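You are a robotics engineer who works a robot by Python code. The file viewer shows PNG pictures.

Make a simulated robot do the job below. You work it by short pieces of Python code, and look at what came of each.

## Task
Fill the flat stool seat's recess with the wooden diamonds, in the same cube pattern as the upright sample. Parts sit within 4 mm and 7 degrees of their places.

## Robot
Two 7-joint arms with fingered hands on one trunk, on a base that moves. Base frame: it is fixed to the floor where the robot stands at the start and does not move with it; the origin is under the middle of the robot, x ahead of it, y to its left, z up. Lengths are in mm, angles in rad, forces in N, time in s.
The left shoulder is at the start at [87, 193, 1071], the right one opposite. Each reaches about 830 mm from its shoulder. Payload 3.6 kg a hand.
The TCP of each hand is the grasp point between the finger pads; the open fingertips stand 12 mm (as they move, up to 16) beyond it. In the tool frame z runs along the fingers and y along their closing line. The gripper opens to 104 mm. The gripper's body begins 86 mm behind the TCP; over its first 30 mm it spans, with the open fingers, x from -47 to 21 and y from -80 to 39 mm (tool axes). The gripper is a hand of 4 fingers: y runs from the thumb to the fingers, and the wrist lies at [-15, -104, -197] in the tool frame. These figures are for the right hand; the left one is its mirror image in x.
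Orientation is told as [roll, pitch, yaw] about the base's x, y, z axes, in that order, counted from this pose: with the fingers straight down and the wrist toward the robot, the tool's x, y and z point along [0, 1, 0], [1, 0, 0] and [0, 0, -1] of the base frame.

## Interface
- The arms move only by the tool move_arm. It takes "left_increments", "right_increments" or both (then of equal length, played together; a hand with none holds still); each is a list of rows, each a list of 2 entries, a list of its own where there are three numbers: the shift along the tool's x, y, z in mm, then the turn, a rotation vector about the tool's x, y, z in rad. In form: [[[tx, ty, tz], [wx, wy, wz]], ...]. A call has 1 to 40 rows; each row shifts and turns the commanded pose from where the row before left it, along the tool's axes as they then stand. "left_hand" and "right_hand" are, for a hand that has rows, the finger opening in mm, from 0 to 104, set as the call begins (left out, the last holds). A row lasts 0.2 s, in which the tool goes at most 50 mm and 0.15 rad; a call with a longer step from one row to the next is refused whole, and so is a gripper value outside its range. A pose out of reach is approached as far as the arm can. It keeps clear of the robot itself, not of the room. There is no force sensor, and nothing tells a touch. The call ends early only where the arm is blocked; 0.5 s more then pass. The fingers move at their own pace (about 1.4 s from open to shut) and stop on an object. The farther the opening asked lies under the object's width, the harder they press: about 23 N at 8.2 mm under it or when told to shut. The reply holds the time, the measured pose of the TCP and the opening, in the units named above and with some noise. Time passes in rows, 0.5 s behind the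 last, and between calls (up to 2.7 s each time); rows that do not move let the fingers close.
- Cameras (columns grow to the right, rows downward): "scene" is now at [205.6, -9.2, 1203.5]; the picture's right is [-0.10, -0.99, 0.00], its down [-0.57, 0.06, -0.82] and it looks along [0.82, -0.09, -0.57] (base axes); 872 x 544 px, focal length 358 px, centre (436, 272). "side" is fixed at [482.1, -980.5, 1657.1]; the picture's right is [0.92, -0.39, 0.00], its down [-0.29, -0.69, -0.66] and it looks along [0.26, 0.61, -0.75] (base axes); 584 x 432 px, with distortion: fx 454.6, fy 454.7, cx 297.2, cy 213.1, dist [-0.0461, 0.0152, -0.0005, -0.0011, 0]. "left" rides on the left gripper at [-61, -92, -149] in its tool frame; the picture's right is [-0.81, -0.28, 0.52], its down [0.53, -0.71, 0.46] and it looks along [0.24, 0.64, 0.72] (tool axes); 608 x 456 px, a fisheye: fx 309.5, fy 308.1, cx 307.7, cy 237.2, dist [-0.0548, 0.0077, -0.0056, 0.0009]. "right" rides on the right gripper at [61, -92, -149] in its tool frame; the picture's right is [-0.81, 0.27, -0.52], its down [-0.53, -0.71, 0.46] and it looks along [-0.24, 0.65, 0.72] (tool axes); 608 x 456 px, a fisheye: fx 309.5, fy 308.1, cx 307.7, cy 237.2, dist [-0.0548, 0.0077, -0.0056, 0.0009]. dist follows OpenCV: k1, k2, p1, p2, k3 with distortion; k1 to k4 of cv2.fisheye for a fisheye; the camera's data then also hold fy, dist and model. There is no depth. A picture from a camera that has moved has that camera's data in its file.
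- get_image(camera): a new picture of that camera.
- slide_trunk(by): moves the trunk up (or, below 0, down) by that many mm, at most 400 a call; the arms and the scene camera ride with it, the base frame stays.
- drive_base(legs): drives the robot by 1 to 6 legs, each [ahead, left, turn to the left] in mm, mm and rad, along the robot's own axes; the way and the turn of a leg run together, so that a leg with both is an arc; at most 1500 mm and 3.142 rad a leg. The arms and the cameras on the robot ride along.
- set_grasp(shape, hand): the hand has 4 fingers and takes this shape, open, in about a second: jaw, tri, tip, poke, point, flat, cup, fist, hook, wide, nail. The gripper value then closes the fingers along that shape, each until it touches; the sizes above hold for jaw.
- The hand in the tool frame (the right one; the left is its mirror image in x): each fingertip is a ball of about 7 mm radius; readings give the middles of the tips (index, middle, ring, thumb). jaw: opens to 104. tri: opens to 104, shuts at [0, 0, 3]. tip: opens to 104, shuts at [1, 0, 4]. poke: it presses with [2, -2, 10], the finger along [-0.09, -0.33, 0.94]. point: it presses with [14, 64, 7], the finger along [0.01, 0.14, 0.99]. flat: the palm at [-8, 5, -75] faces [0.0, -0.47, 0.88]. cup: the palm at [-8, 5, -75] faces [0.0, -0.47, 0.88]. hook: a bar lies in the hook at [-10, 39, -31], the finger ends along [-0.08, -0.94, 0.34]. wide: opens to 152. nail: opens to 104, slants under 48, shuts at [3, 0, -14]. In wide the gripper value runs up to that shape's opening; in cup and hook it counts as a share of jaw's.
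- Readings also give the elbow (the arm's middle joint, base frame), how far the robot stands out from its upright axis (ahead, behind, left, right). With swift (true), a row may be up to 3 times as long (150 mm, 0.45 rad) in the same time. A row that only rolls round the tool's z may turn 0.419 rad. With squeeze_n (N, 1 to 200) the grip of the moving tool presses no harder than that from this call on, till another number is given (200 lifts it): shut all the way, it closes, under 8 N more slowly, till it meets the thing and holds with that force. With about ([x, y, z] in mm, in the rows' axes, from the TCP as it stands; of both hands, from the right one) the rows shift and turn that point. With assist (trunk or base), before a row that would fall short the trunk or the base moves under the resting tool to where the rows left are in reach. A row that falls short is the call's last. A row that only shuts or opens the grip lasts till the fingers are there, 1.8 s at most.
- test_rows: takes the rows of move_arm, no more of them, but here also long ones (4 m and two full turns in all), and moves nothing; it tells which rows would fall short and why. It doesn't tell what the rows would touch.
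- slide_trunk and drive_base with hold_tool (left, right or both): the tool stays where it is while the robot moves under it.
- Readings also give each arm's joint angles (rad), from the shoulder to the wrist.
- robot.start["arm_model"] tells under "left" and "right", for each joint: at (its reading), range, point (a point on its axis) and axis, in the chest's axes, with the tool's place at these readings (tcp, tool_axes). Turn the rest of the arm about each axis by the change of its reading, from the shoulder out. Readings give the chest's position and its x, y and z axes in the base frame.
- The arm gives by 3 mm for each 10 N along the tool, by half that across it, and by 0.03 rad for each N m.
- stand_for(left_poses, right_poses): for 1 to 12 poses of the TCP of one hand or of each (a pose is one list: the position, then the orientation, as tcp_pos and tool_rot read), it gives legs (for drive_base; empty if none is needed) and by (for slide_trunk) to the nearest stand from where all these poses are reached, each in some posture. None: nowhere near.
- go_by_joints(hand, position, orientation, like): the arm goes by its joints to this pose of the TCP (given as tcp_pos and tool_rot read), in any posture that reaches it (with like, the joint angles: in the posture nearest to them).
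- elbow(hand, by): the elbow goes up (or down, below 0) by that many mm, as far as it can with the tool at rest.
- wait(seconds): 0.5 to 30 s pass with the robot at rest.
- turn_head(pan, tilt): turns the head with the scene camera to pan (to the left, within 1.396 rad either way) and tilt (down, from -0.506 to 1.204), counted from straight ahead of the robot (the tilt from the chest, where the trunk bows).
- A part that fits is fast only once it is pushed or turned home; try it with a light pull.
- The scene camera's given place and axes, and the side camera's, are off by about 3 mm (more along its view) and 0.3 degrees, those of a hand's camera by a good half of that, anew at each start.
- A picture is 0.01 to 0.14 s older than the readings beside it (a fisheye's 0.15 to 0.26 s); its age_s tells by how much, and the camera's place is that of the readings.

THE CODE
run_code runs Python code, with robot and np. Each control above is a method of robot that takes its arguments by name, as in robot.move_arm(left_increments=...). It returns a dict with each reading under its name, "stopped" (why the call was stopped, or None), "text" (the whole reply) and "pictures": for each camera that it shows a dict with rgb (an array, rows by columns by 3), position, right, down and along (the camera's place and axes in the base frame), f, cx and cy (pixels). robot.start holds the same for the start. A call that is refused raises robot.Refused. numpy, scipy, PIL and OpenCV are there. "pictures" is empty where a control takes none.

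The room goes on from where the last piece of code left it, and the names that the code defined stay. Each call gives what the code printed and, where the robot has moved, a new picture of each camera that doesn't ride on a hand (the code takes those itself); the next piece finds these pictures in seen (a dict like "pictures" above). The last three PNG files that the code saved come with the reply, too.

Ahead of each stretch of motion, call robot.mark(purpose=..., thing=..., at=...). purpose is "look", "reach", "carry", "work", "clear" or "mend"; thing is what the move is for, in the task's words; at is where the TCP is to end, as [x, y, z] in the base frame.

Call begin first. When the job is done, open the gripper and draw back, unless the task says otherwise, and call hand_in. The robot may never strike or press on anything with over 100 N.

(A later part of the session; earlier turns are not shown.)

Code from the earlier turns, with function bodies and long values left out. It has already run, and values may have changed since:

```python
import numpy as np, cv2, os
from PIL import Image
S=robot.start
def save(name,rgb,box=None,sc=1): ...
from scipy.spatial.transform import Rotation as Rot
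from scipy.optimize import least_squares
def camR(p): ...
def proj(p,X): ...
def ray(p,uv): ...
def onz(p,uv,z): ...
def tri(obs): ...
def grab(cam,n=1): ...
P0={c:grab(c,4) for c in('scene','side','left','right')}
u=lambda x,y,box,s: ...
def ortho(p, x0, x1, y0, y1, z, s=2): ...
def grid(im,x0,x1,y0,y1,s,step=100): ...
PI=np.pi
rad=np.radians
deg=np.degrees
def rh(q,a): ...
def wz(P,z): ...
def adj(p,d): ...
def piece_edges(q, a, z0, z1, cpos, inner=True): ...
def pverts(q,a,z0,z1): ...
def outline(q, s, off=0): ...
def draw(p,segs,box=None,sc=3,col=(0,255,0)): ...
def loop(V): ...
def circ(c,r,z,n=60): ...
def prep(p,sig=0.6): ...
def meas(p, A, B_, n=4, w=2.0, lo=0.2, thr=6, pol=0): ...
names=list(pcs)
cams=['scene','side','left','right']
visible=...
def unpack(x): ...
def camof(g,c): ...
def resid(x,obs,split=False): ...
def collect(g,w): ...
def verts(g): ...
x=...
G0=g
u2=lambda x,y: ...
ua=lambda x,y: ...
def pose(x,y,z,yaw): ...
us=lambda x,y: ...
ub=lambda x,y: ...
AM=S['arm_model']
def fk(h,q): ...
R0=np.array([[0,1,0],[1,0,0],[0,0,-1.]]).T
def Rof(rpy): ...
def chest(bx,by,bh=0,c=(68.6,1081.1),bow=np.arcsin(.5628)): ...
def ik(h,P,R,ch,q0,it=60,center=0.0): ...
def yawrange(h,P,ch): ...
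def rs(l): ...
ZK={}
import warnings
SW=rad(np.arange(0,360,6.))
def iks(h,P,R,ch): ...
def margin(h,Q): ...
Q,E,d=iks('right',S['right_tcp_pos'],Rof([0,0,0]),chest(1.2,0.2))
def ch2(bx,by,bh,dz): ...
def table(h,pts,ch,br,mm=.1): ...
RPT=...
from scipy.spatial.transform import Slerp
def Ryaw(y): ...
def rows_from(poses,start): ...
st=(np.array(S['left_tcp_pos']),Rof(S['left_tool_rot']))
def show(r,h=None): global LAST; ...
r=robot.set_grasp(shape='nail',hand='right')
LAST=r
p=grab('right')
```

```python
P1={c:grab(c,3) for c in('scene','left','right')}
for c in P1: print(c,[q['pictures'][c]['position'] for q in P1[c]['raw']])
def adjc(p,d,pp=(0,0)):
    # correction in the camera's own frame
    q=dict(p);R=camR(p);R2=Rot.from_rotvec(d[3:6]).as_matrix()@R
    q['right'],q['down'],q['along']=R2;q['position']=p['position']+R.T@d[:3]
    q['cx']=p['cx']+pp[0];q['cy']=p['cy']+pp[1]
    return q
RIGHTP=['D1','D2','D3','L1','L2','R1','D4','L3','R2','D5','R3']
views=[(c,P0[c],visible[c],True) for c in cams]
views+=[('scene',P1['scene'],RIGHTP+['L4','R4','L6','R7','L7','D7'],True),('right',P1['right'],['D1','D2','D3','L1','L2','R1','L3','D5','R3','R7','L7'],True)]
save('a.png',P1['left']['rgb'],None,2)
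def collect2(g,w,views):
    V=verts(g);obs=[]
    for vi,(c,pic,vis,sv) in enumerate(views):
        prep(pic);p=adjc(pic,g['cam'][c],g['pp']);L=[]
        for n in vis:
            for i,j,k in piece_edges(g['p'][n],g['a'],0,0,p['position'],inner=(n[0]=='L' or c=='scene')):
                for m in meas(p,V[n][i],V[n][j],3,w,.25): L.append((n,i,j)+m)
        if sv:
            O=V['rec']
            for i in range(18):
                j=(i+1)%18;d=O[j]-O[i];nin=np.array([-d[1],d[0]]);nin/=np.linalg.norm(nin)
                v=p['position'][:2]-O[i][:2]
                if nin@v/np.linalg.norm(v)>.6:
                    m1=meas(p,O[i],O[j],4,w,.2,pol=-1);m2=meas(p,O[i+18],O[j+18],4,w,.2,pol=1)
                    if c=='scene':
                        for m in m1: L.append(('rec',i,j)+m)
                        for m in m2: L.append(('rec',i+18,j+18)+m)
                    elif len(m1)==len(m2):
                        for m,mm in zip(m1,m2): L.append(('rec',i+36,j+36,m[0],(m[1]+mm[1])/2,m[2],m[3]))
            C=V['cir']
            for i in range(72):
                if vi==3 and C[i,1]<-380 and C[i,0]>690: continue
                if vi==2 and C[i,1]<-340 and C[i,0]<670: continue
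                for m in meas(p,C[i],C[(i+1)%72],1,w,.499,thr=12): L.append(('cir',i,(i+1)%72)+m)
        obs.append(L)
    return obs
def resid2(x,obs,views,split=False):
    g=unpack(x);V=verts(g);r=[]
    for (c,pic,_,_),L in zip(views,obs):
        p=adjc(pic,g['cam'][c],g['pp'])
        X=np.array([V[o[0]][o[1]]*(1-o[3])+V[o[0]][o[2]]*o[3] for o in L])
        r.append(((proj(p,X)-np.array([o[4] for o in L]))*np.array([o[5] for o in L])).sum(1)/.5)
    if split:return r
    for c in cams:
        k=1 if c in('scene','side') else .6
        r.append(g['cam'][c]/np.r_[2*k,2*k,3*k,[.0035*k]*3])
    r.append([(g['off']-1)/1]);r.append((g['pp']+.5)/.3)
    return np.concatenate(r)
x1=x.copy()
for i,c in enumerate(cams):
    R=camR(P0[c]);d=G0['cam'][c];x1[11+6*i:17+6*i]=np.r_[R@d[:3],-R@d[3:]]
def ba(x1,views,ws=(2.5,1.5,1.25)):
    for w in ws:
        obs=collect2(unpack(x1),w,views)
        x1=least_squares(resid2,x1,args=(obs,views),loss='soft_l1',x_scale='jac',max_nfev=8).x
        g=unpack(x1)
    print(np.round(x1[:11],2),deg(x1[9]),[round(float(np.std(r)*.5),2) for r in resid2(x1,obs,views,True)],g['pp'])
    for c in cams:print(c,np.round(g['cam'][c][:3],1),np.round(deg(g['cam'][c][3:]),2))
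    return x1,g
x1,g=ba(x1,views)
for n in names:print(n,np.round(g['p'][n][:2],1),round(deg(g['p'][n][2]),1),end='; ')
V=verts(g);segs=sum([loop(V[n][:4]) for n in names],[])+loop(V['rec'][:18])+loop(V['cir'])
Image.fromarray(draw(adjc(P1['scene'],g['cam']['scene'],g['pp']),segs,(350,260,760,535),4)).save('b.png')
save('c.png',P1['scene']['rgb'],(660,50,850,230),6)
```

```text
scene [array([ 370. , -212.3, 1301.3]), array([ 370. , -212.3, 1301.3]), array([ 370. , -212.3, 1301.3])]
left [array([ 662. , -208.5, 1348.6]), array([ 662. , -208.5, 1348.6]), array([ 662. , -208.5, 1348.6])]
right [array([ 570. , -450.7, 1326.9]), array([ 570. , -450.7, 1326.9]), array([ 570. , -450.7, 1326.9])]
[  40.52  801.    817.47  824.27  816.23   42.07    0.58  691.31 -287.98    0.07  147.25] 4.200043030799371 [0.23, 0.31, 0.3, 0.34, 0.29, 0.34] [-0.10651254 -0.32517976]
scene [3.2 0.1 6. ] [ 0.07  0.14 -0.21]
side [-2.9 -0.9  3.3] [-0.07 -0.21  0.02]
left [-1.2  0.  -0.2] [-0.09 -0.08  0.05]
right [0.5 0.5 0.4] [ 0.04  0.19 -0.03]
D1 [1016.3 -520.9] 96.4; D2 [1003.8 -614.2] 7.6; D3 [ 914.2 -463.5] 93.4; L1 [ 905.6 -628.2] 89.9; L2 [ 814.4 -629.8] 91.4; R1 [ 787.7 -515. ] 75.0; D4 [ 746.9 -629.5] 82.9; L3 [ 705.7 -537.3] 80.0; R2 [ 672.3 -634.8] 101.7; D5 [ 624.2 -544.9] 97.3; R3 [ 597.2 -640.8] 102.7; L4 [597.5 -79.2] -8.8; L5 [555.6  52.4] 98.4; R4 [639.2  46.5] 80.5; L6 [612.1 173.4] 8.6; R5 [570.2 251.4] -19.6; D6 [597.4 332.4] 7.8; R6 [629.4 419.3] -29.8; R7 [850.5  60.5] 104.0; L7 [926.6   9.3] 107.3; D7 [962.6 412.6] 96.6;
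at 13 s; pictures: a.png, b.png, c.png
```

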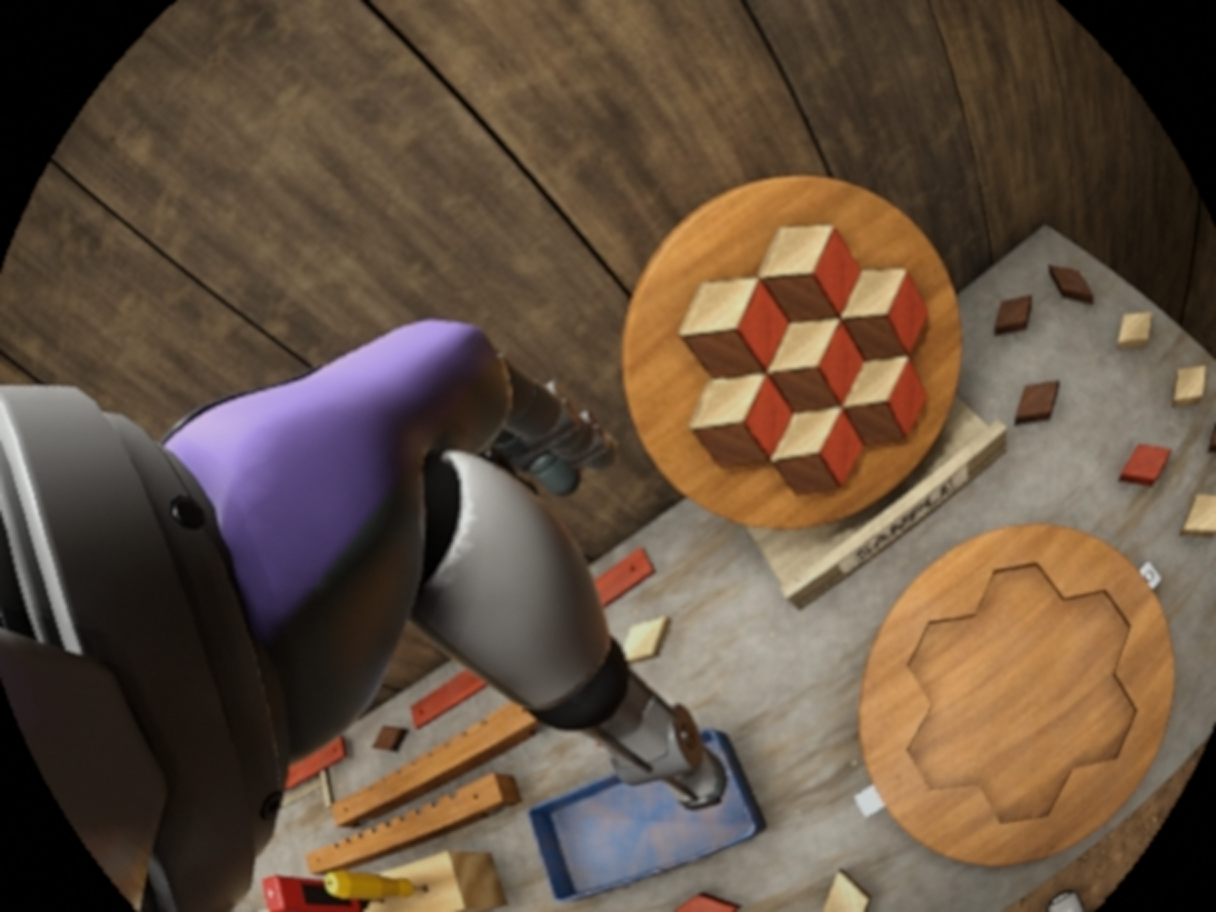

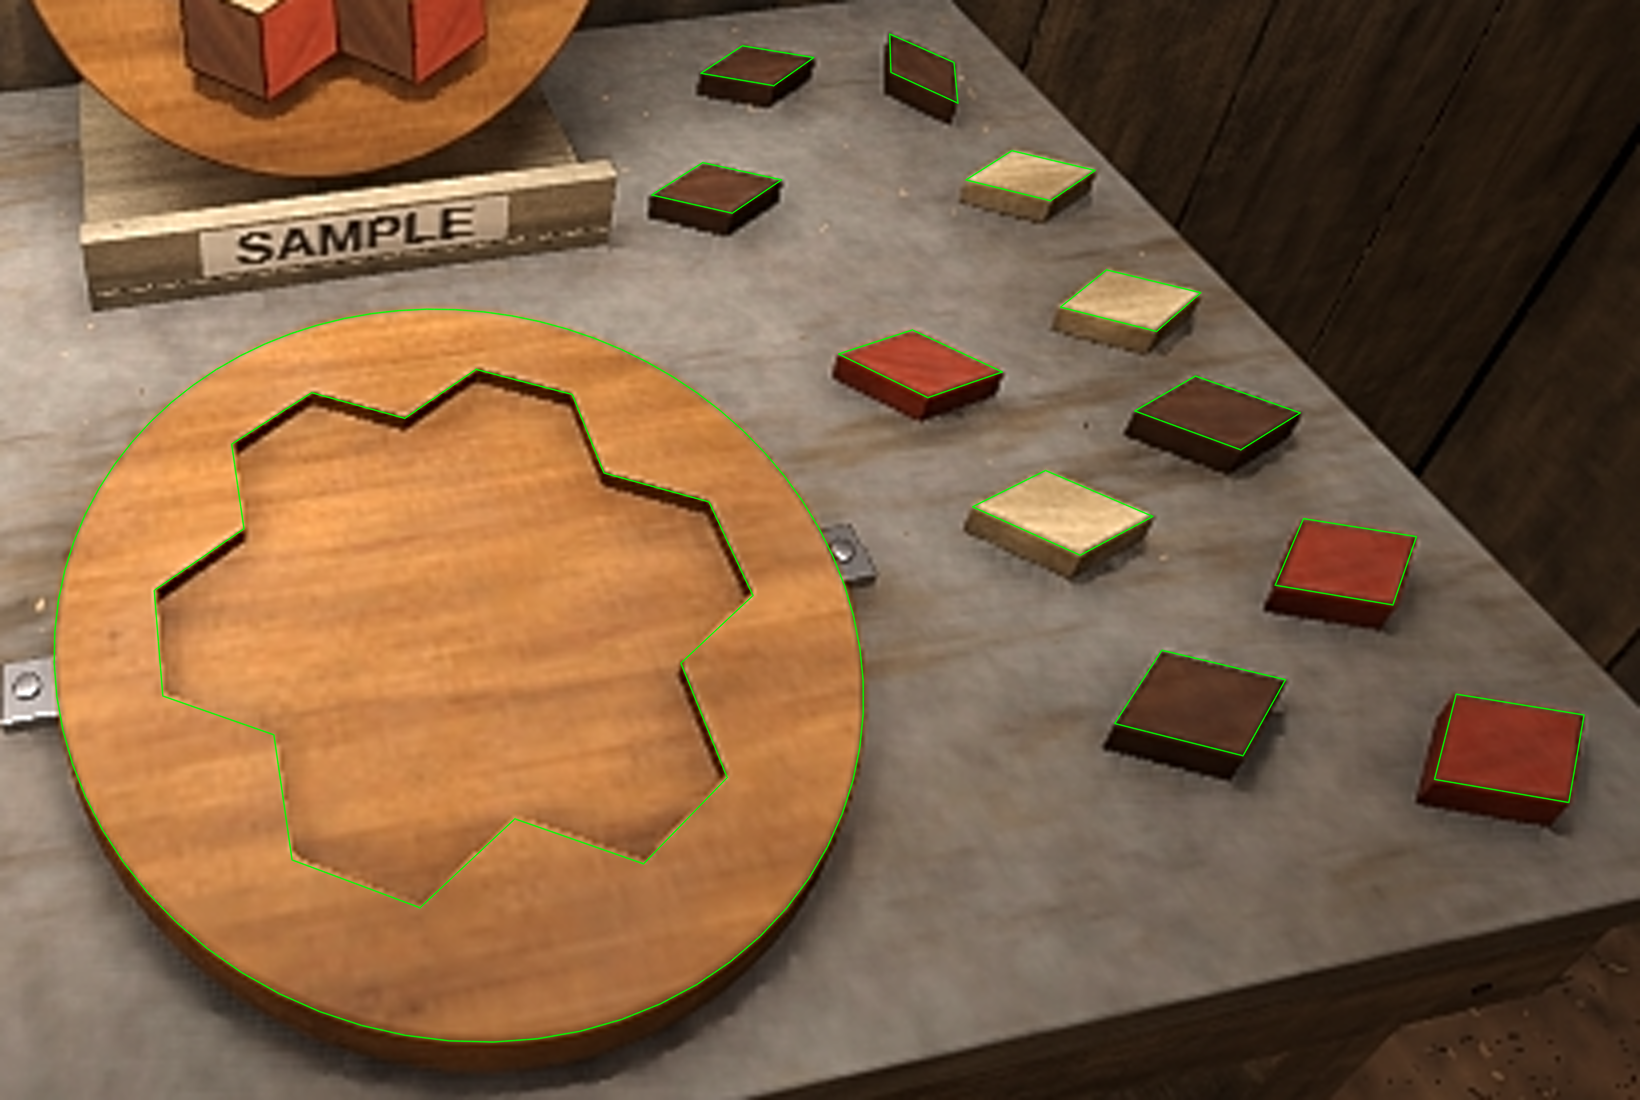

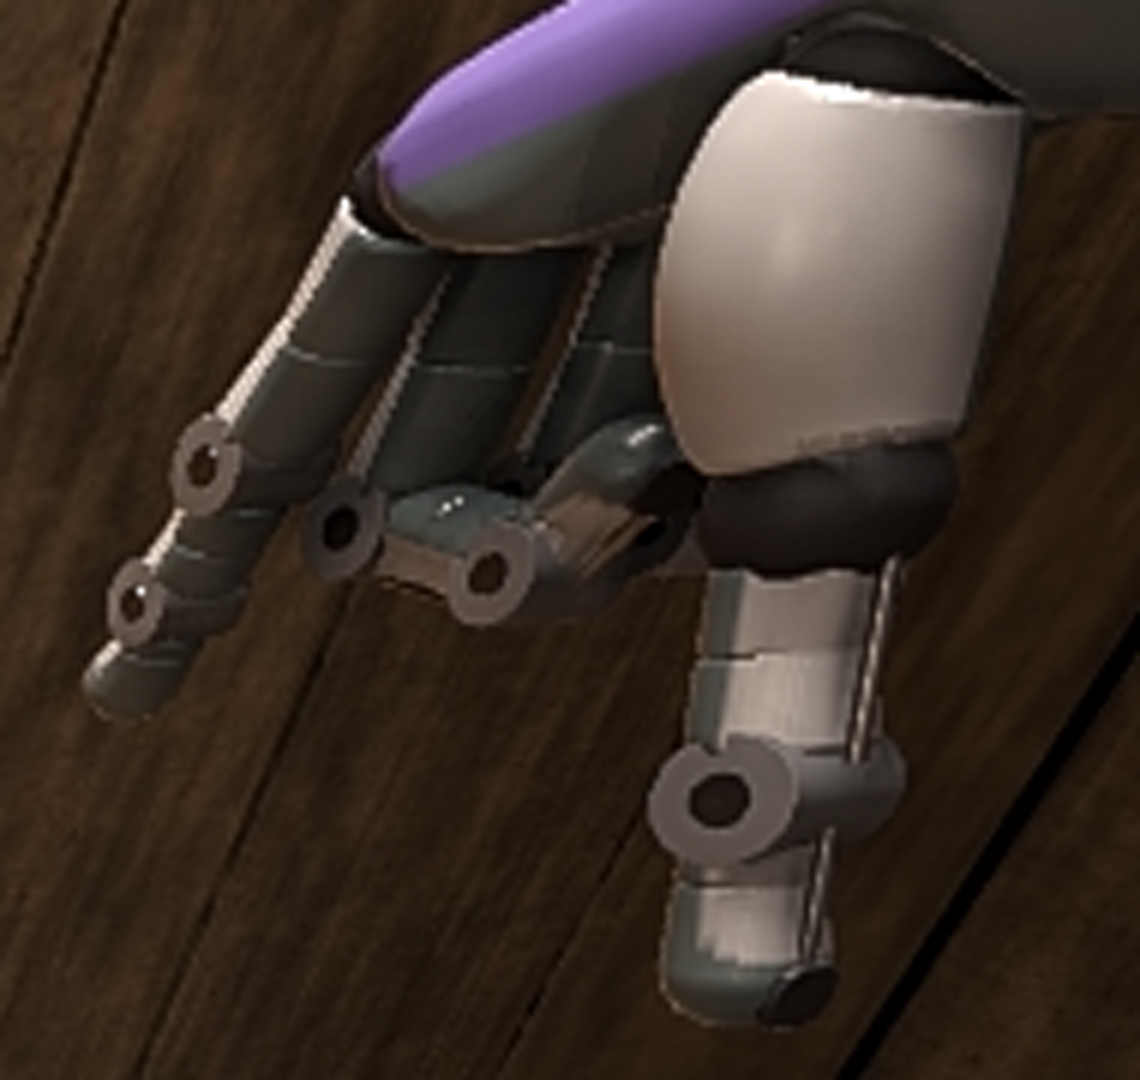

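```python
def chest_now(r=None):
    r=r or LAST;A=np.array(r['chest axes']).T;U,_,Vt=np.linalg.svd(A);return np.array(r['chest position']),U@Vt
ch=chest_now()
table('right',[('R3',(597,-641,815)),('D5',(624,-545,815)),('L2',(814,-630,815)),('D3',(914,-463,815)),('L1',(906,-628,815)),('NRr',(620,-348,830)),('NLd',(620,-238,830)),('H0',(690,-290,830))],ch,-1)
table('left',[('R6',(629,419,815)),('R5',(570,251,815)),('L5',(556,52,815)),('L4',(597,-79,815)),('L7',(927,9,815)),('NL',(650,-250,830)),('L',(690,-210,830)),('H0',(690,-290,830))],ch,-1)
q0=np.array(LAST['right_joint angles'])
Q,E,d=iks('right',(597,-641,910),Ryaw(rad(-17.3)),ch);k=Q[:,5]<0
print(d);print(np.round(np.c_[Q[k],E[k]],2))
```

```text
R3 [[-150, 150]]   D5 [[-150, -150], [-110, 150]]   L2 [[-90, 30]]   D3 [[-40, 10]]   L1 []   NRr [[-150, -130], [-70, 150]]   NLd [[-150, -120], [-70, 150]]   H0 [[-150, -150], [-90, 150]]
   R6 [[-20, 140]]   R5 [[-150, 150]]   L5 [[-150, -20], [60, 80], [130, 150]]   L4 [[-150, 70], [120, 150]]   L7 [[-10, 30]]   NL [[-150, 80], [140, 150]]   L [[-150, 100]]   H0 [[-140, 70]]
333.5208466350754
[[   0.49    0.6     0.59    2.17    0.62   -1.73    0.15  278.99 -584.39  916.31]
 [   0.55    0.52    0.61    2.17    0.56   -1.78    0.07  294.   -566.04  905.12]
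 [   0.6     0.45    0.64    2.17    0.49   -1.83   -0.02  310.06 -547.24  896.43]
 [   0.66    0.38    0.67    2.17    0.43   -1.87   -0.11  327.   -528.2   890.32]
 [   0.72    0.31    0.7     2.17    0.35   -1.91   -0.2   344.64 -509.11  886.87]
 [   0.79    0.24    0.74    2.17    0.28   -1.94   -0.3   362.77 -490.2   886.11]
 [   0.85    0.18    0.78    2.17    0.2    -1.96   -0.4   381.2  -471.66  888.05]
 [   0.91    0.12    0.83    2.17    0.11   -1.98   -0.5   399.74 -453.71  892.66]
 [   0.98    0.06    0.88    2.17    0.03   -1.98   -0.6   418.16 -436.53  899.91]
 [   1.05    0.      0.93    2.17   -0.06   -1.98   -0.71  436.28 -420.33  909.71]
 [   1.12   -0.05    0.99    2.17   -0.14   -1.97   -0.81  453.9  -405.26  921.95]
 [   1.2    -0.1     1.05    2.17   -0.22   -1.96   -0.91  470.82 -391.5   936.5 ]
 [   1.28   -0.14    1.11    2.17   -0.3    -1.93   -1.01  486.85 -379.21  953.2 ]
 [   1.36   -0.17    1.18    2.17   -0.38   -1.9    -1.11  501.83 -368.5   971.86]
 [   1.45   -0.21    1.25    2.17   -0.45   -1.86   -1.2   515.58 -359.51  992.28]
 [   1.53   -0.23    1.32    2.17   -0.51   -1.82   -1.29  527.96 -352.33 1014.25]
 [   1.62   -0.25    1.4     2.17   -0.58   -1.77   -1.37  538.83 -347.04 1037.5 ]
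 [   1.71   -0.26    1.48    2.17   -0.63   -1.71   -1.45  548.07 -343.7  1061.8 ]
 [   1.81   -0.27    1.56    2.17   -0.68   -1.66   -1.53  555.58 -342.34 1086.88]
 [   1.9    -0.26    1.64    2.17   -0.73   -1.59   -1.6   561.28 -342.97 1112.46]
 [   1.99   -0.25    1.71    2.17   -0.77   -1.53   -1.67  565.1  -345.6  1138.26]
 [   2.08   -0.24    1.79    2.17   -0.81   -1.46   -1.73  567.01 -350.19 1163.99]
 [   2.17   -0.22    1.87    2.17   -0.85   -1.39   -1.8   566.98 -356.7  1189.39]
 [   2.26   -0.19    1.94    2.17   -0.88   -1.32   -1.86  565.02 -365.04 1214.16]
 [   2.34   -0.15    2.01    2.17   -0.9    -1.24   -1.93  561.13 -375.13 1238.04]
 [   2.42   -0.11    2.07    2.17   -0.92   -1.17   -1.99  555.38 -386.87 1260.76]
 [   2.5    -0.07    2.13    2.17   -0.94   -1.09   -2.05  547.81 -400.11 1282.08]
 [   2.57   -0.02    2.19    2.17   -0.95   -1.01   -2.12  538.52 -414.72 1301.76]
 [   2.64    0.04    2.25    2.17   -0.95   -0.94   -2.18  527.61 -430.53 1319.59]
 [   2.71    0.1     2.3     2.17   -0.95   -0.86   -2.25  515.18 -447.38 1335.37]
 [   2.78    0.16    2.34    2.17   -0.94   -0.78   -2.33  501.39 -465.07 1348.93]
 [   2.84    0.22    2.39    2.17   -0.93   -0.7    -2.41  486.38 -483.42 1360.12]
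 [   2.9     0.29    2.43    2.17   -0.89   -0.63   -2.51  470.32 -502.22 1368.81]
 [   2.96    0.35    2.46    2.17   -0.85   -0.56   -2.62  453.38 -521.27 1374.92]
 [  -0.97    1.36    1.27    2.17    0.95   -0.96    0.88  219.1  -706.49 1152.78]
 [  -0.61    1.32    0.98    2.17    0.95   -1.04    0.82  215.28 -703.86 1126.98]
 [  -0.36    1.26    0.8     2.17    0.93   -1.12    0.75  213.37 -699.27 1101.24]
 [  -0.18    1.2     0.68    2.17    0.92   -1.19    0.69  213.4  -692.77 1075.85]
 [  -0.05    1.13    0.61    2.17    0.89   -1.27    0.63  215.36 -684.42 1051.08]
 [   0.06    1.05    0.57    2.17    0.87   -1.34    0.57  219.25 -674.33 1027.2 ]
 [   0.15    0.98    0.55    2.17    0.84   -1.41    0.5   225.   -662.6  1004.48]
 [   0.23    0.9     0.54    2.17    0.8    -1.48    0.44  232.57 -649.35  983.16]
 [   0.3     0.82    0.54    2.17    0.76   -1.55    0.37  241.86 -634.74  963.48]
 [   0.36    0.75    0.55    2.17    0.72   -1.61    0.3   252.77 -618.93  945.65]
 [   0.43    0.67    0.57    2.17    0.67   -1.67    0.22  265.2  -602.08  929.87]
 [   0.06    2.5    -0.57    2.17   -0.33   -0.33    2.91  380.64 -595.75 1372.58]
 [   0.12    2.42   -0.56    2.17   -0.09   -0.31    2.61  362.22 -612.93 1365.33]
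 [   0.18    2.35   -0.55    2.17    0.17   -0.31    2.3   344.1  -629.14 1355.53]
 [   0.25    2.27   -0.54    2.17    0.4    -0.34    2.01  326.48 -644.2  1343.29]
 [   0.33    2.19   -0.55    2.17    0.58   -0.38    1.77  309.56 -657.96 1328.74]
 [   0.41    2.12   -0.56    2.17    0.71   -0.44    1.58  293.53 -670.25 1312.04]
 [   0.51    2.04   -0.6     2.17    0.8    -0.51    1.43  278.55 -680.96 1293.38]
 [   0.64    1.97   -0.65    2.17    0.86   -0.58    1.3   264.8  -689.95 1272.96]
 [   0.8     1.9    -0.75    2.17    0.91   -0.65    1.2   252.42 -697.13 1250.99]
 [   1.02    1.84   -0.9     2.17    0.93   -0.73    1.11  241.55 -702.42 1227.74]
 [   1.33    1.8    -1.15    2.17    0.95   -0.8     1.03  232.31 -705.76 1203.43]
 [   1.74    1.77   -1.5     2.17    0.95   -0.88    0.95  224.8  -707.13 1178.36]
 [   2.18    1.78   -1.87    2.17    0.95   -0.96    0.88  219.1  -706.49 1152.78]
 [   2.53    1.82   -2.16    2.17    0.95   -1.04    0.82  215.28 -703.86 1126.98]
 [   2.78    1.88   -2.34    2.17    0.93   -1.12    0.75  213.37 -699.27 1101.24]
 [   2.96    1.94   -2.46    2.17    0.92   -1.19    0.69  213.4  -692.77 1075.85]]
at 13 s; pictures: none, as the robot has not moved
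```

```python
def jpath(h,q0,q1,ch,n=21):
    o=[]
    for t in np.linspace(0,1,n):
        p,R,pts,_=fk(h,q0+(q1-q0)*t);o.append(np.r_[ch[1]@p+ch[0],ch[1]@pts[3]+ch[0],ch[1]@pts[5]+ch[0]])
    o=np.array(o);A,B_=o[0,:3],o[-1,:3];t=np.clip((o[:,:3]-A)@(B_-A)/((B_-A)@(B_-A)),0,1)
    return o,np.linalg.norm(o[:,:3]-A-t[:,None]*(B_-A),axis=1).max()
for P,y in[((597,-641,910),-17.3),((597,-641,880),-17.3),((672,-635,890),-18.3),((788,-515,890),-45)]:
    Q,E,d=iks('right',P,Ryaw(rad(y)),ch);k=(Q[:,5]<0)&(margin('right',Q)>.15)&(E[:,2]>930)&(E[:,2]<1200)&(Q[:,0]<1.8)&(Q[:,1]>.2)
    print(P)
    for q,e in list(zip(Q[k],E[k]))[::2]:
        o,dev=jpath('right',q0,q,ch);print(np.round(q,2),np.round(e),round(dev),np.round(o[:,:3].min(0)),np.round(o[:,:3].max(0)))
```

```text
(597, -641, 910)
[-0.97  1.36  1.27  2.17  0.95 -0.96  0.88] [ 219. -706. 1153.] 137 [ 597. -658.  910.] [ 734. -381. 1269.]
[-0.36  1.26  0.8   2.17  0.93 -1.12  0.75] [ 213. -699. 1101.] 171 [ 597. -656.  910.] [ 751. -360. 1307.]
[-0.05  1.13  0.61  2.17  0.89 -1.27  0.63] [ 215. -684. 1051.] 200 [ 597. -660.  910.] [ 758. -346. 1342.]
[ 0.15  0.98  0.55  2.17  0.84 -1.41  0.5 ] [ 225. -663. 1004.] 225 [ 597. -669.  910.] [ 759. -334. 1374.]
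[ 0.3   0.82  0.54  2.17  0.76 -1.55  0.37] [ 242. -635.  963.] 250 [ 597. -680.  910.] [ 754. -325. 1405.]
[ 1.74  1.77 -1.5   2.17  0.95 -0.88  0.95] [ 225. -707. 1178.] 183 [ 597. -641.  910.] [ 762. -342. 1271.]
(597, -641, 880)
[-0.82  1.37  1.04  2.14  0.86 -0.91  0.92] [ 223. -706. 1141.] 138 [ 597. -650.  880.] [ 743. -379. 1250.]
[-0.31  1.25  0.66  2.14  0.86 -1.05  0.77] [ 213. -697. 1091.] 167 [ 597. -650.  880.] [ 759. -357. 1287.]
[-0.05  1.1   0.53  2.14  0.83 -1.2   0.63] [ 211. -680. 1042.] 193 [ 597. -655.  880.] [ 766. -343. 1321.]
[ 0.12  0.94  0.5   2.14  0.78 -1.33  0.5 ] [ 217. -656.  996.] 216 [ 597. -664.  880.] [ 767. -332. 1353.]
[ 0.25  0.79  0.51  2.14  0.71 -1.46  0.36] [ 230. -627.  956.] 238 [ 597. -676.  880.] [ 763. -324. 1384.]
[ 1.37  1.75 -1.28  2.14  0.84 -0.77  1.09] [ 240. -708. 1190.] 168 [ 597. -641.  880.] [ 759. -348. 1227.]
(672, -635, 890)
[ 1.6   1.52 -1.34  1.93  0.93 -0.93  0.98] [ 300. -706. 1151.] 194 [ 654. -635.  890.] [ 815. -336. 1282.]
[ 0.6   1.38 -0.22  1.93  0.89 -1.07  0.85] [ 292. -701. 1104.] 183 [ 658. -639.  890.] [ 811. -352. 1306.]
[ 0.53  1.22 -0.02  1.93  0.83 -1.2   0.72] [ 289. -688. 1058.] 201 [ 660. -647.  890.] [ 813. -346. 1336.]
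[ 0.54  1.05  0.09  1.93  0.76 -1.33  0.59] [ 293. -668. 1014.] 221 [ 661. -657.  890.] [ 813. -339. 1365.]
[ 0.58  0.89  0.19  1.93  0.67 -1.45  0.45] [ 302. -641.  976.] 242 [ 661. -670.  890.] [ 809. -332. 1394.]
[ 0.64  0.72  0.28  1.93  0.57 -1.55  0.31] [ 317. -609.  944.] 263 [ 659. -684.  890.] [ 802. -325. 1421.]
[-0.14  1.74  0.27  1.93  0.95 -0.78  1.12] [ 314. -702. 1197.] 128 [ 652. -638.  890.] [ 782. -396. 1238.]
(788, -515, 890)
[ 1.75  0.88 -1.36  1.62  0.72 -1.5   1.53] [ 468. -619. 1102.] 277 [ 661. -515.  890.] [ 913. -294. 1342.]
[ 1.54  0.83 -1.05  1.62  0.59 -1.6   1.41] [ 462. -609. 1063.] 278 [ 661. -517.  890.] [ 913. -301. 1363.]
[ 1.37  0.74 -0.79  1.62  0.44 -1.68  1.27] [ 458. -592. 1026.] 282 [ 661. -533.  890.] [ 909. -305. 1383.]
[ 1.26  0.63 -0.56  1.62  0.28 -1.73  1.12] [ 455. -567.  993.] 289 [ 661. -552.  890.] [ 903. -305. 1402.]
[ 1.18  0.5  -0.37  1.62  0.11 -1.76  0.97] [ 454. -536.  966.] 298 [ 661. -571.  890.] [ 894. -304. 1421.]
[ 1.13  0.36 -0.2   1.62 -0.06 -1.77  0.81] [ 455. -500.  946.] 308 [ 661. -588.  890.] [ 884. -302. 1440.]
[ 1.12  0.21 -0.04  1.62 -0.23 -1.74  0.65] [ 458. -461.  934.] 319 [ 661. -605.  890.] [ 872. -299. 1459.]
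at 13 s; pictures: none, as the robot has not moved
```

```python
def cur(h,r=None):
    r=r or LAST;return np.array(r[h+'_tcp_pos']),Rof(r[h+'_tool_rot'])
def test(h,L,start=None):
    r=robot.test_rows(**{h+'_increments':rows_from([(l[:3],Ryaw(rad(l[3]))) for l in L],start or cur(h))})
    return r['text'].split('\n')[0]
print(test('right',[(597,-641,880,-17),(597,-641,815,-17),(597,-641,880,-17),(620,-348,870,34),(620,-348,830,34)]))
print(test('right',[(624,-545,880,37),(624,-545,815,37),(624,-545,880,37),(620,-310,870,-26),(620,-310,830,-26)]))
print(test('right',[(624,-545,880,-23),(624,-545,815,-23),(624,-545,880,-23),(620,-310,870,-86),(620,-310,830,-86)]))
print(test('right',[(747,-630,880,-37),(747,-630,815,-37),(747,-630,880,-37),(620,-238,870,-86),(620,-238,830,-86)]))
print(test('right',[(747,-630,880,23),(747,-630,815,23),(747,-630,880,23),(620,-238,870,-26),(620,-238,830,-26)]))
```

```text
every row is in reach
right hand would fall short: row 1, 2, 3 (row 1: joint 7 at its end (1 is at the shoulder); short by 97.0 mm and 0.227 rad; another posture of the arm reaches the last pose; with assist the robot looks for a place from which the rows are in reach)
every row is in reach
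every row is in reach
right hand would fall short: row 1, 2, 3, 4 (row 1: joint 7 at its end (1 is at the shoulder); short by 108.0 mm and 0.157 rad; another posture of the arm reaches the last pose; with assist the robot looks for a place from which the rows are in reach)
at 17 s; pictures: scene, side
```

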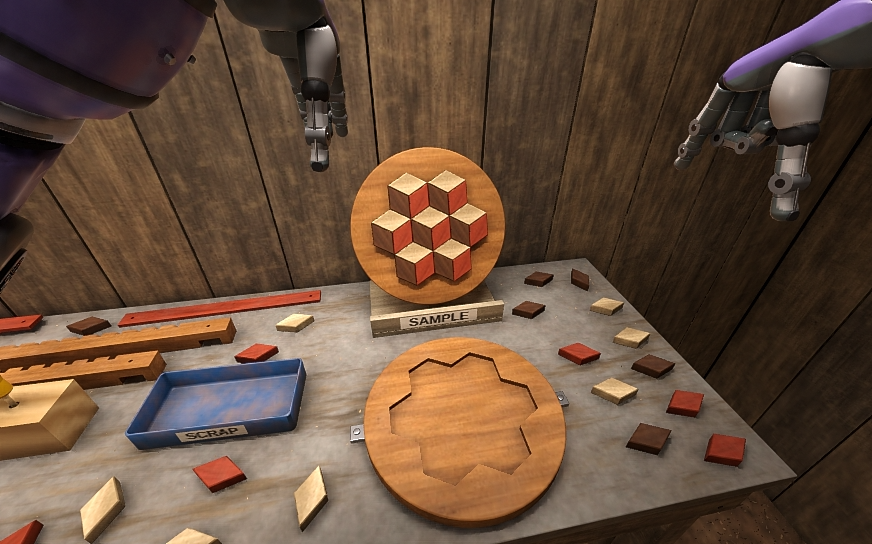

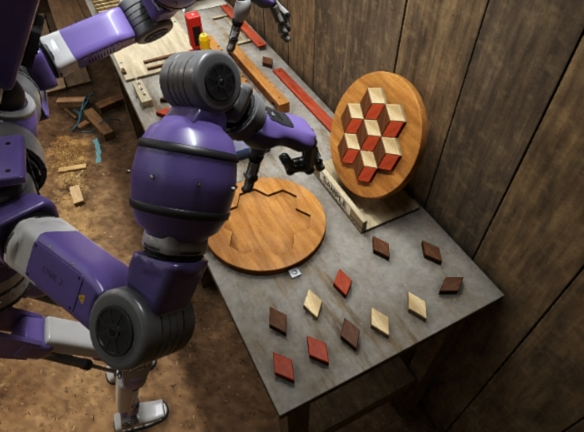

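```python
robot.mark(purpose='reach',thing='red wooden diamond',at=[597,-641,818])
try:
    r=robot.go_by_joints(hand='right',position=[597,-641,890],orientation=[0,0,float(rad(-17.3))],like=[-0.2,1.19,0.62,2.15,0.87,-1.15,0.68]);show(r,'right')
    p=grab('right',2);save('a.png',p['rgb'],None,2)
except robot.Refused as e: print('refused',e)
```

```text
{'stopped': None, 'time_s': 22.0, 'robot x, y, heading': [190.6, -202.8, 0.0], 'chest position': [238.7, -203.2, 1177.3], 'right_tcp_pos': [597.6, -641.5, 889.3], 'right_tool_rot': [0.004, -0.002, -0.304], 'right_width': 97.5, 'right_fingertips': [[0.3, 58.1, 1.8], [-9.2, -4.0, -47.5], [-25.2, -7.2, -55.6], [0.2, -59.8, 2.3]], 'right_joint angles': [-0.138, 1.157, 0.59, 2.145, 0.857, -1.157, 0.682], 'right_elbow': [207.4, -686.0, 1063.2]}
at 24 s; pictures: scene, side, a.png
```

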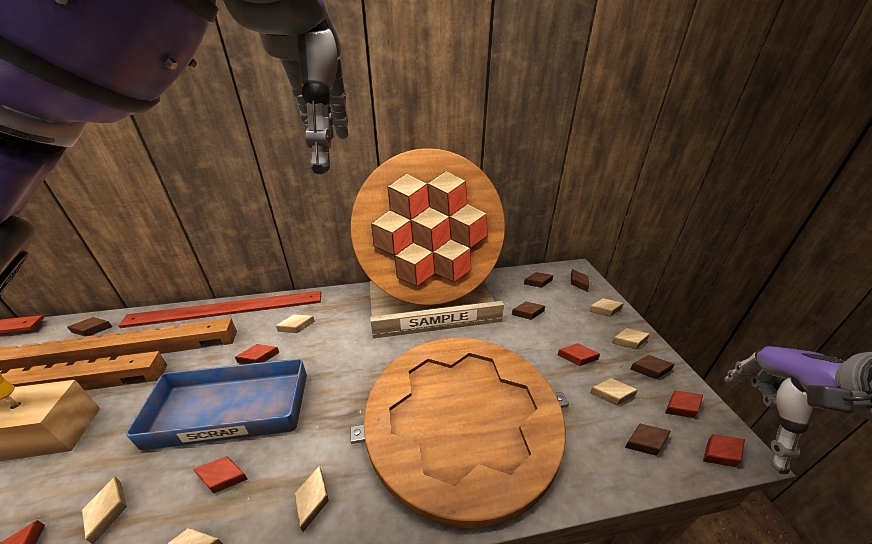

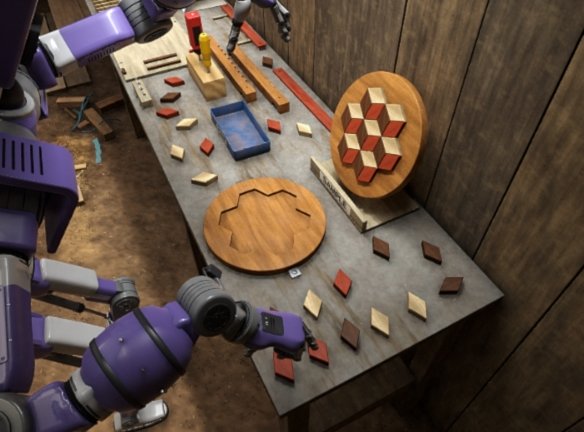

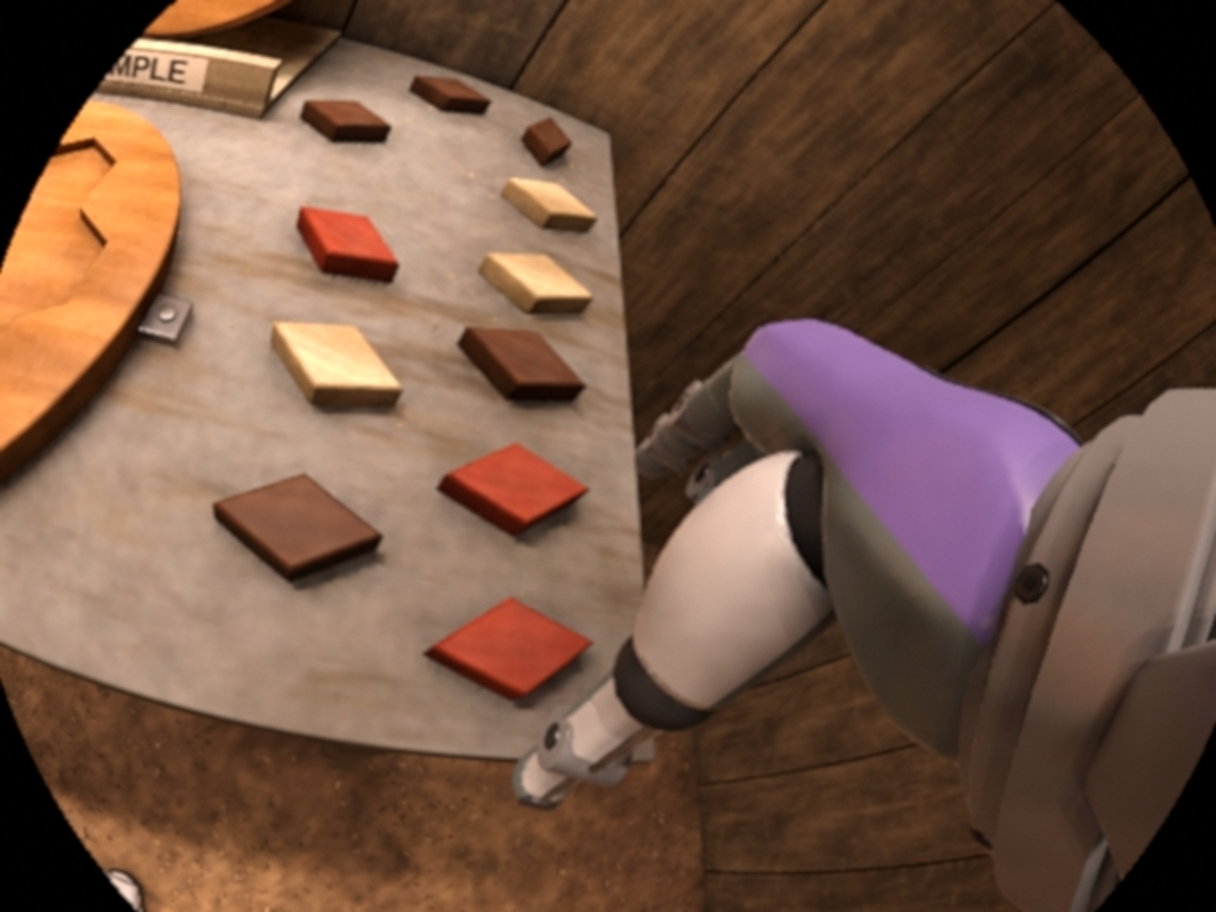

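```python
P2=p
views.append(('right',P2,RIGHTP,False))
x1,g=ba(x1,views)
for n in RIGHTP:print(n,np.round(g['p'][n][:2],1),round(deg(g['p'][n][2]),1),end='; ')
V=verts(g);segs=sum([loop(V[n][:4])+loop(V[n][4:]) for n in RIGHTP],[])+loop(V['rec'][:18])+loop(V['cir'])
Image.fromarray(draw(adjc(P2,g['cam']['right'],g['pp']),segs,(80,130,330,370),5)).save('a.png')
for pic,rr in((S['pictures']['right'],S),(P2['raw'][0]['pictures']['right'],LAST)):
    Pt,Rt=cur('right',rr);print((pic['position']-Pt)@Rt,camR(pic)@Rt)
```

```text
[  40.53  801.89  818.28  825.07  817.05   42.06    0.57  689.48 -290.14    0.07  147.22] 4.215160789921374 [0.23, 0.32, 0.3, 0.34, 0.29, 0.35, 0.25] [-0.11780091 -0.19673822]
scene [5.5 0.4 4.4] [ 0.08  0.13 -0.2 ]
side [-3.6  0.   0.8] [-0.03 -0.19  0.02]
left [ 0.4 -0.1 -2.3] [-0.05 -0.11  0.06]
right [ 1.4  2.6 -0.8] [ 0.06  0.13 -0.01]
D1 [1014.5 -523. ] 96.3; D2 [1002.1 -616.3] 7.4; D3 [ 912.4 -465.6] 93.0; L1 [ 903.8 -630.3] 89.9; L2 [ 812.7 -631.9] 91.4; R1 [ 785.9 -517.2] 74.8; D4 [ 745.2 -631.9] 82.7; L3 [ 704.  -539.6] 80.1; R2 [ 670.5 -637.4] 102.1; D5 [ 622.3 -547.2] 97.1; R3 [ 595.6 -642.9] 103.1; [  60.34235638  -91.44097083 -149.44359765] [[-0.81113696  0.2755334  -0.51588582]
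 [-0.53174441 -0.71471686  0.45434314]
 [-0.24352558  0.64285392  0.72624661]]
[  61.69551288  -91.91808096 -149.43854952] [[-0.80868282  0.2752246  -0.51988798]
 [-0.53474709 -0.71220776  0.45475891]
 [-0.24510741  0.6457643   0.72312573]]
at 24 s; pictures: a.png
```

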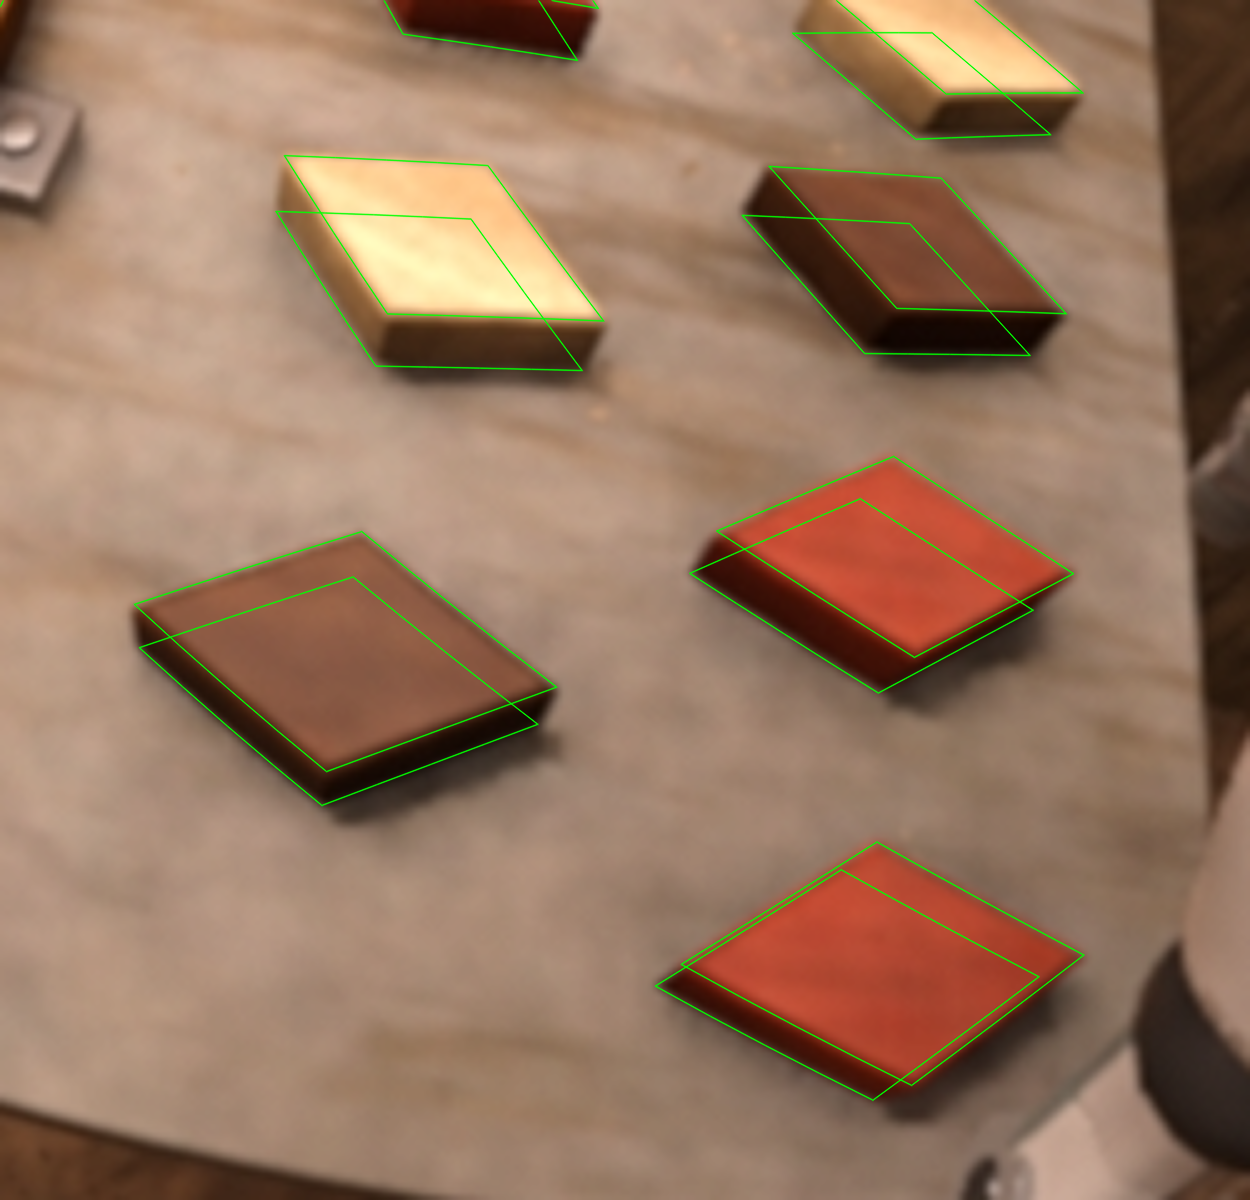

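```python
MNT={'right':[],'left':[]}
def addmnt(h,pic,rr):
    Pt,Rt=cur(h,rr);MNT[h].append(((pic['position']-Pt)@Rt,camR(pic)@Rt))
for h in MNT: addmnt(h,S['pictures'][h],S)
addmnt('right',P2,LAST);addmnt('left',P1['left'],{'left_tcp_pos':[751.6,-147.2,1199.3],'left_tool_rot':[0,.001,-.003]})
addmnt('right',P1['right'],{'right_tcp_pos':[660.7,-512.5,1178.0],'right_tool_rot':[-.002,.001,-.002]})
MX=np.diag([-1.,1,1])
def mount(h):
    o='left' if h=='right' else 'right'
    ps=[m[0] for m in MNT[h]]+[MX@m[0] for m in MNT[o]];Rs=[m[1] for m in MNT[h]]+[MX@m[1]@MX for m in MNT[o]]
    return np.mean(ps,0),Rot.from_matrix(np.array(Rs)).mean().as_matrix()
def tool(h,pic):
    t,Rc=mount(h);Rt=camR(pic).T@Rc
    return pic['position']-Rt@t,Rt
def rpy(R): return Rot.from_matrix(R@R0.T).as_euler('xyz')
NOW={}
def look(h,n=1,add=True):
    p=grab(h,n);p.pop('raw')
    if add: addmnt(h,p,LAST)
    NOW[h]=tool(h,p);p['tool']=NOW[h];return p
NOW['right']=tool('right',P2);NOW['left']=tool('left',P1['left'])
def timed(Ps,Rs,vmax=45,acc=14,wmax=.135,vend=None):
    # resample a dense path into rows with smooth speed
    Ps=np.array(Ps);dp=np.linalg.norm(np.diff(Ps,axis=0),axis=1);da=(Rs[:-1].inv()*Rs[1:]).magnitude()
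    ds=np.maximum(np.maximum(dp,da*vmax/wmax),1e-6);s=np.r_[0,np.cumsum(ds)];L=s[-1]
    v=np.minimum(vmax,np.minimum(np.sqrt(2*acc*(s[:-1]+ds/2)),np.sqrt(2*(vend or acc)*(L-s[:-1]-ds/2))))
    t=np.r_[0,np.cumsum(ds/v)];n=max(1,int(np.ceil(t[-1])))
    idx=np.interp(np.arange(1,n+1)*t[-1]/n,t,np.arange(len(Ps)));sl=Slerp(np.arange(len(Ps)),Rs)
    return [(np.array([np.interp(i,np.arange(len(Ps)),Ps[:,k]) for k in range(3)]),sl(min(i,len(Ps)-1)).as_matrix()) for i in idx]
def dense(start,W,R1,rr=40,rot=(0,1)):
    pts=[np.array(start[0],float)]+[np.array(w,float) for w in W];out=[pts[0]]
    for i in range(1,len(pts)-1):
        a,b,c=pts[i-1:i+2];la=np.linalg.norm(a-b);lc=np.linalg.norm(c-b)
        A=b+(a-b)/max(la,1e-6)*min(rr,la*(.6 if i==1 else .5));C=b+(c-b)/max(lc,1e-6)*min(rr,lc*(.6 if i==len(pts)-2 else .5))
        for t in np.linspace(0,1,12): out.append((1-t)**2*A+2*t*(1-t)*b+t*t*C)
    out.append(pts[-1]);out=np.array(out);s=np.r_[0,np.cumsum(np.linalg.norm(np.diff(out,axis=0),axis=1)+1e-9)]
    ss=np.linspace(0,s[-1],300);Ps=np.stack([np.interp(ss,s,out[:,k]) for k in range(3)],1)
    f=np.clip((ss/s[-1]-rot[0])/(rot[1]-rot[0]),0,1);f=.5*f+.5*f*f*(3-2*f)
    e0=rpy(start[1]);e1=np.array(R1,float) if np.ndim(R1) else np.array([0,0,R1])
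    Rs=Rot.from_euler('xyz',e0+np.outer(f,e1-e0))*Rot.from_matrix(R0)
    return Ps,Rs
LOG=[]
def play(h,poses,grip=None,pre=0,check=False,**kw):
    rows=[[[0,0,0],[0,0,0]]]*pre+rows_from(poses,NOW[h])
    if check:
        t=robot.test_rows(**{h+'_increments':rows})['text'].split('\n')[0]
        if 'every row' not in t: raise RuntimeError(t)
    a={h+'_increments':rows}
    if grip is not None:a[h+'_hand']=grip
    r=robot.move_arm(**a,**kw)
    global LAST;LAST=r;LOG.append(r)
    if poses: NOW[h]=poses[-1]
    if r['stopped']: print('STOPPED',r['text']);raise RuntimeError(r['stopped'])
    return r
def go(h,W,R1,grip=None,rr=40,rot=(0,1),vmax=45,acc=14,vend=8,**kw):
    return play(h,timed(*dense(NOW[h],W,R1,rr,rot),vmax=vmax,acc=acc,vend=vend),grip,**kw)
q=g['p']['R3'];print(NOW['right'][0],rpy(NOW['right'][1]))
r=go('right',[(q[0],q[1],836)],q[2]+rad(60)-PI,46,vmax=20,acc=6,vend=4);show(r,'right');print(r['pictures'].keys())
p=look('right',2);print(NOW['right'][0],rpy(NOW['right'][1]));save('a.png',p['rgb'],(150,180,450,420),5);P3=p
```

```text
[ 597.35388421 -641.16471741  890.13392047] [ 0.00136243 -0.00437962 -0.30215157]
{'stopped': None, 'time_s': 27.5, 'robot x, y, heading': [190.6, -202.8, 0.0], 'chest position': [240.0, -202.4, 1175.7], 'right_tcp_pos': [595.9, -641.7, 833.6], 'right_tool_rot': [-0.001, 0.006, -0.293], 'right_width': 44.7, 'right_fingertips': [[1.4, 30.2, -13.7], [-9.2, -4.0, -47.5], [-25.2, -7.2, -55.6], [1.2, -31.3, -14.2]], 'right_joint angles': [-0.131, 1.148, 0.422, 2.075, 0.754, -1.014, 0.714], 'right_elbow': [211.9, -685.1, 1057.0]}
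dict_keys([])
[ 595.13145461 -642.91792823  834.84794012] [ 0.00007357  0.00469073 -0.29254255]
at 27 s; pictures: scene, side, a.png
```

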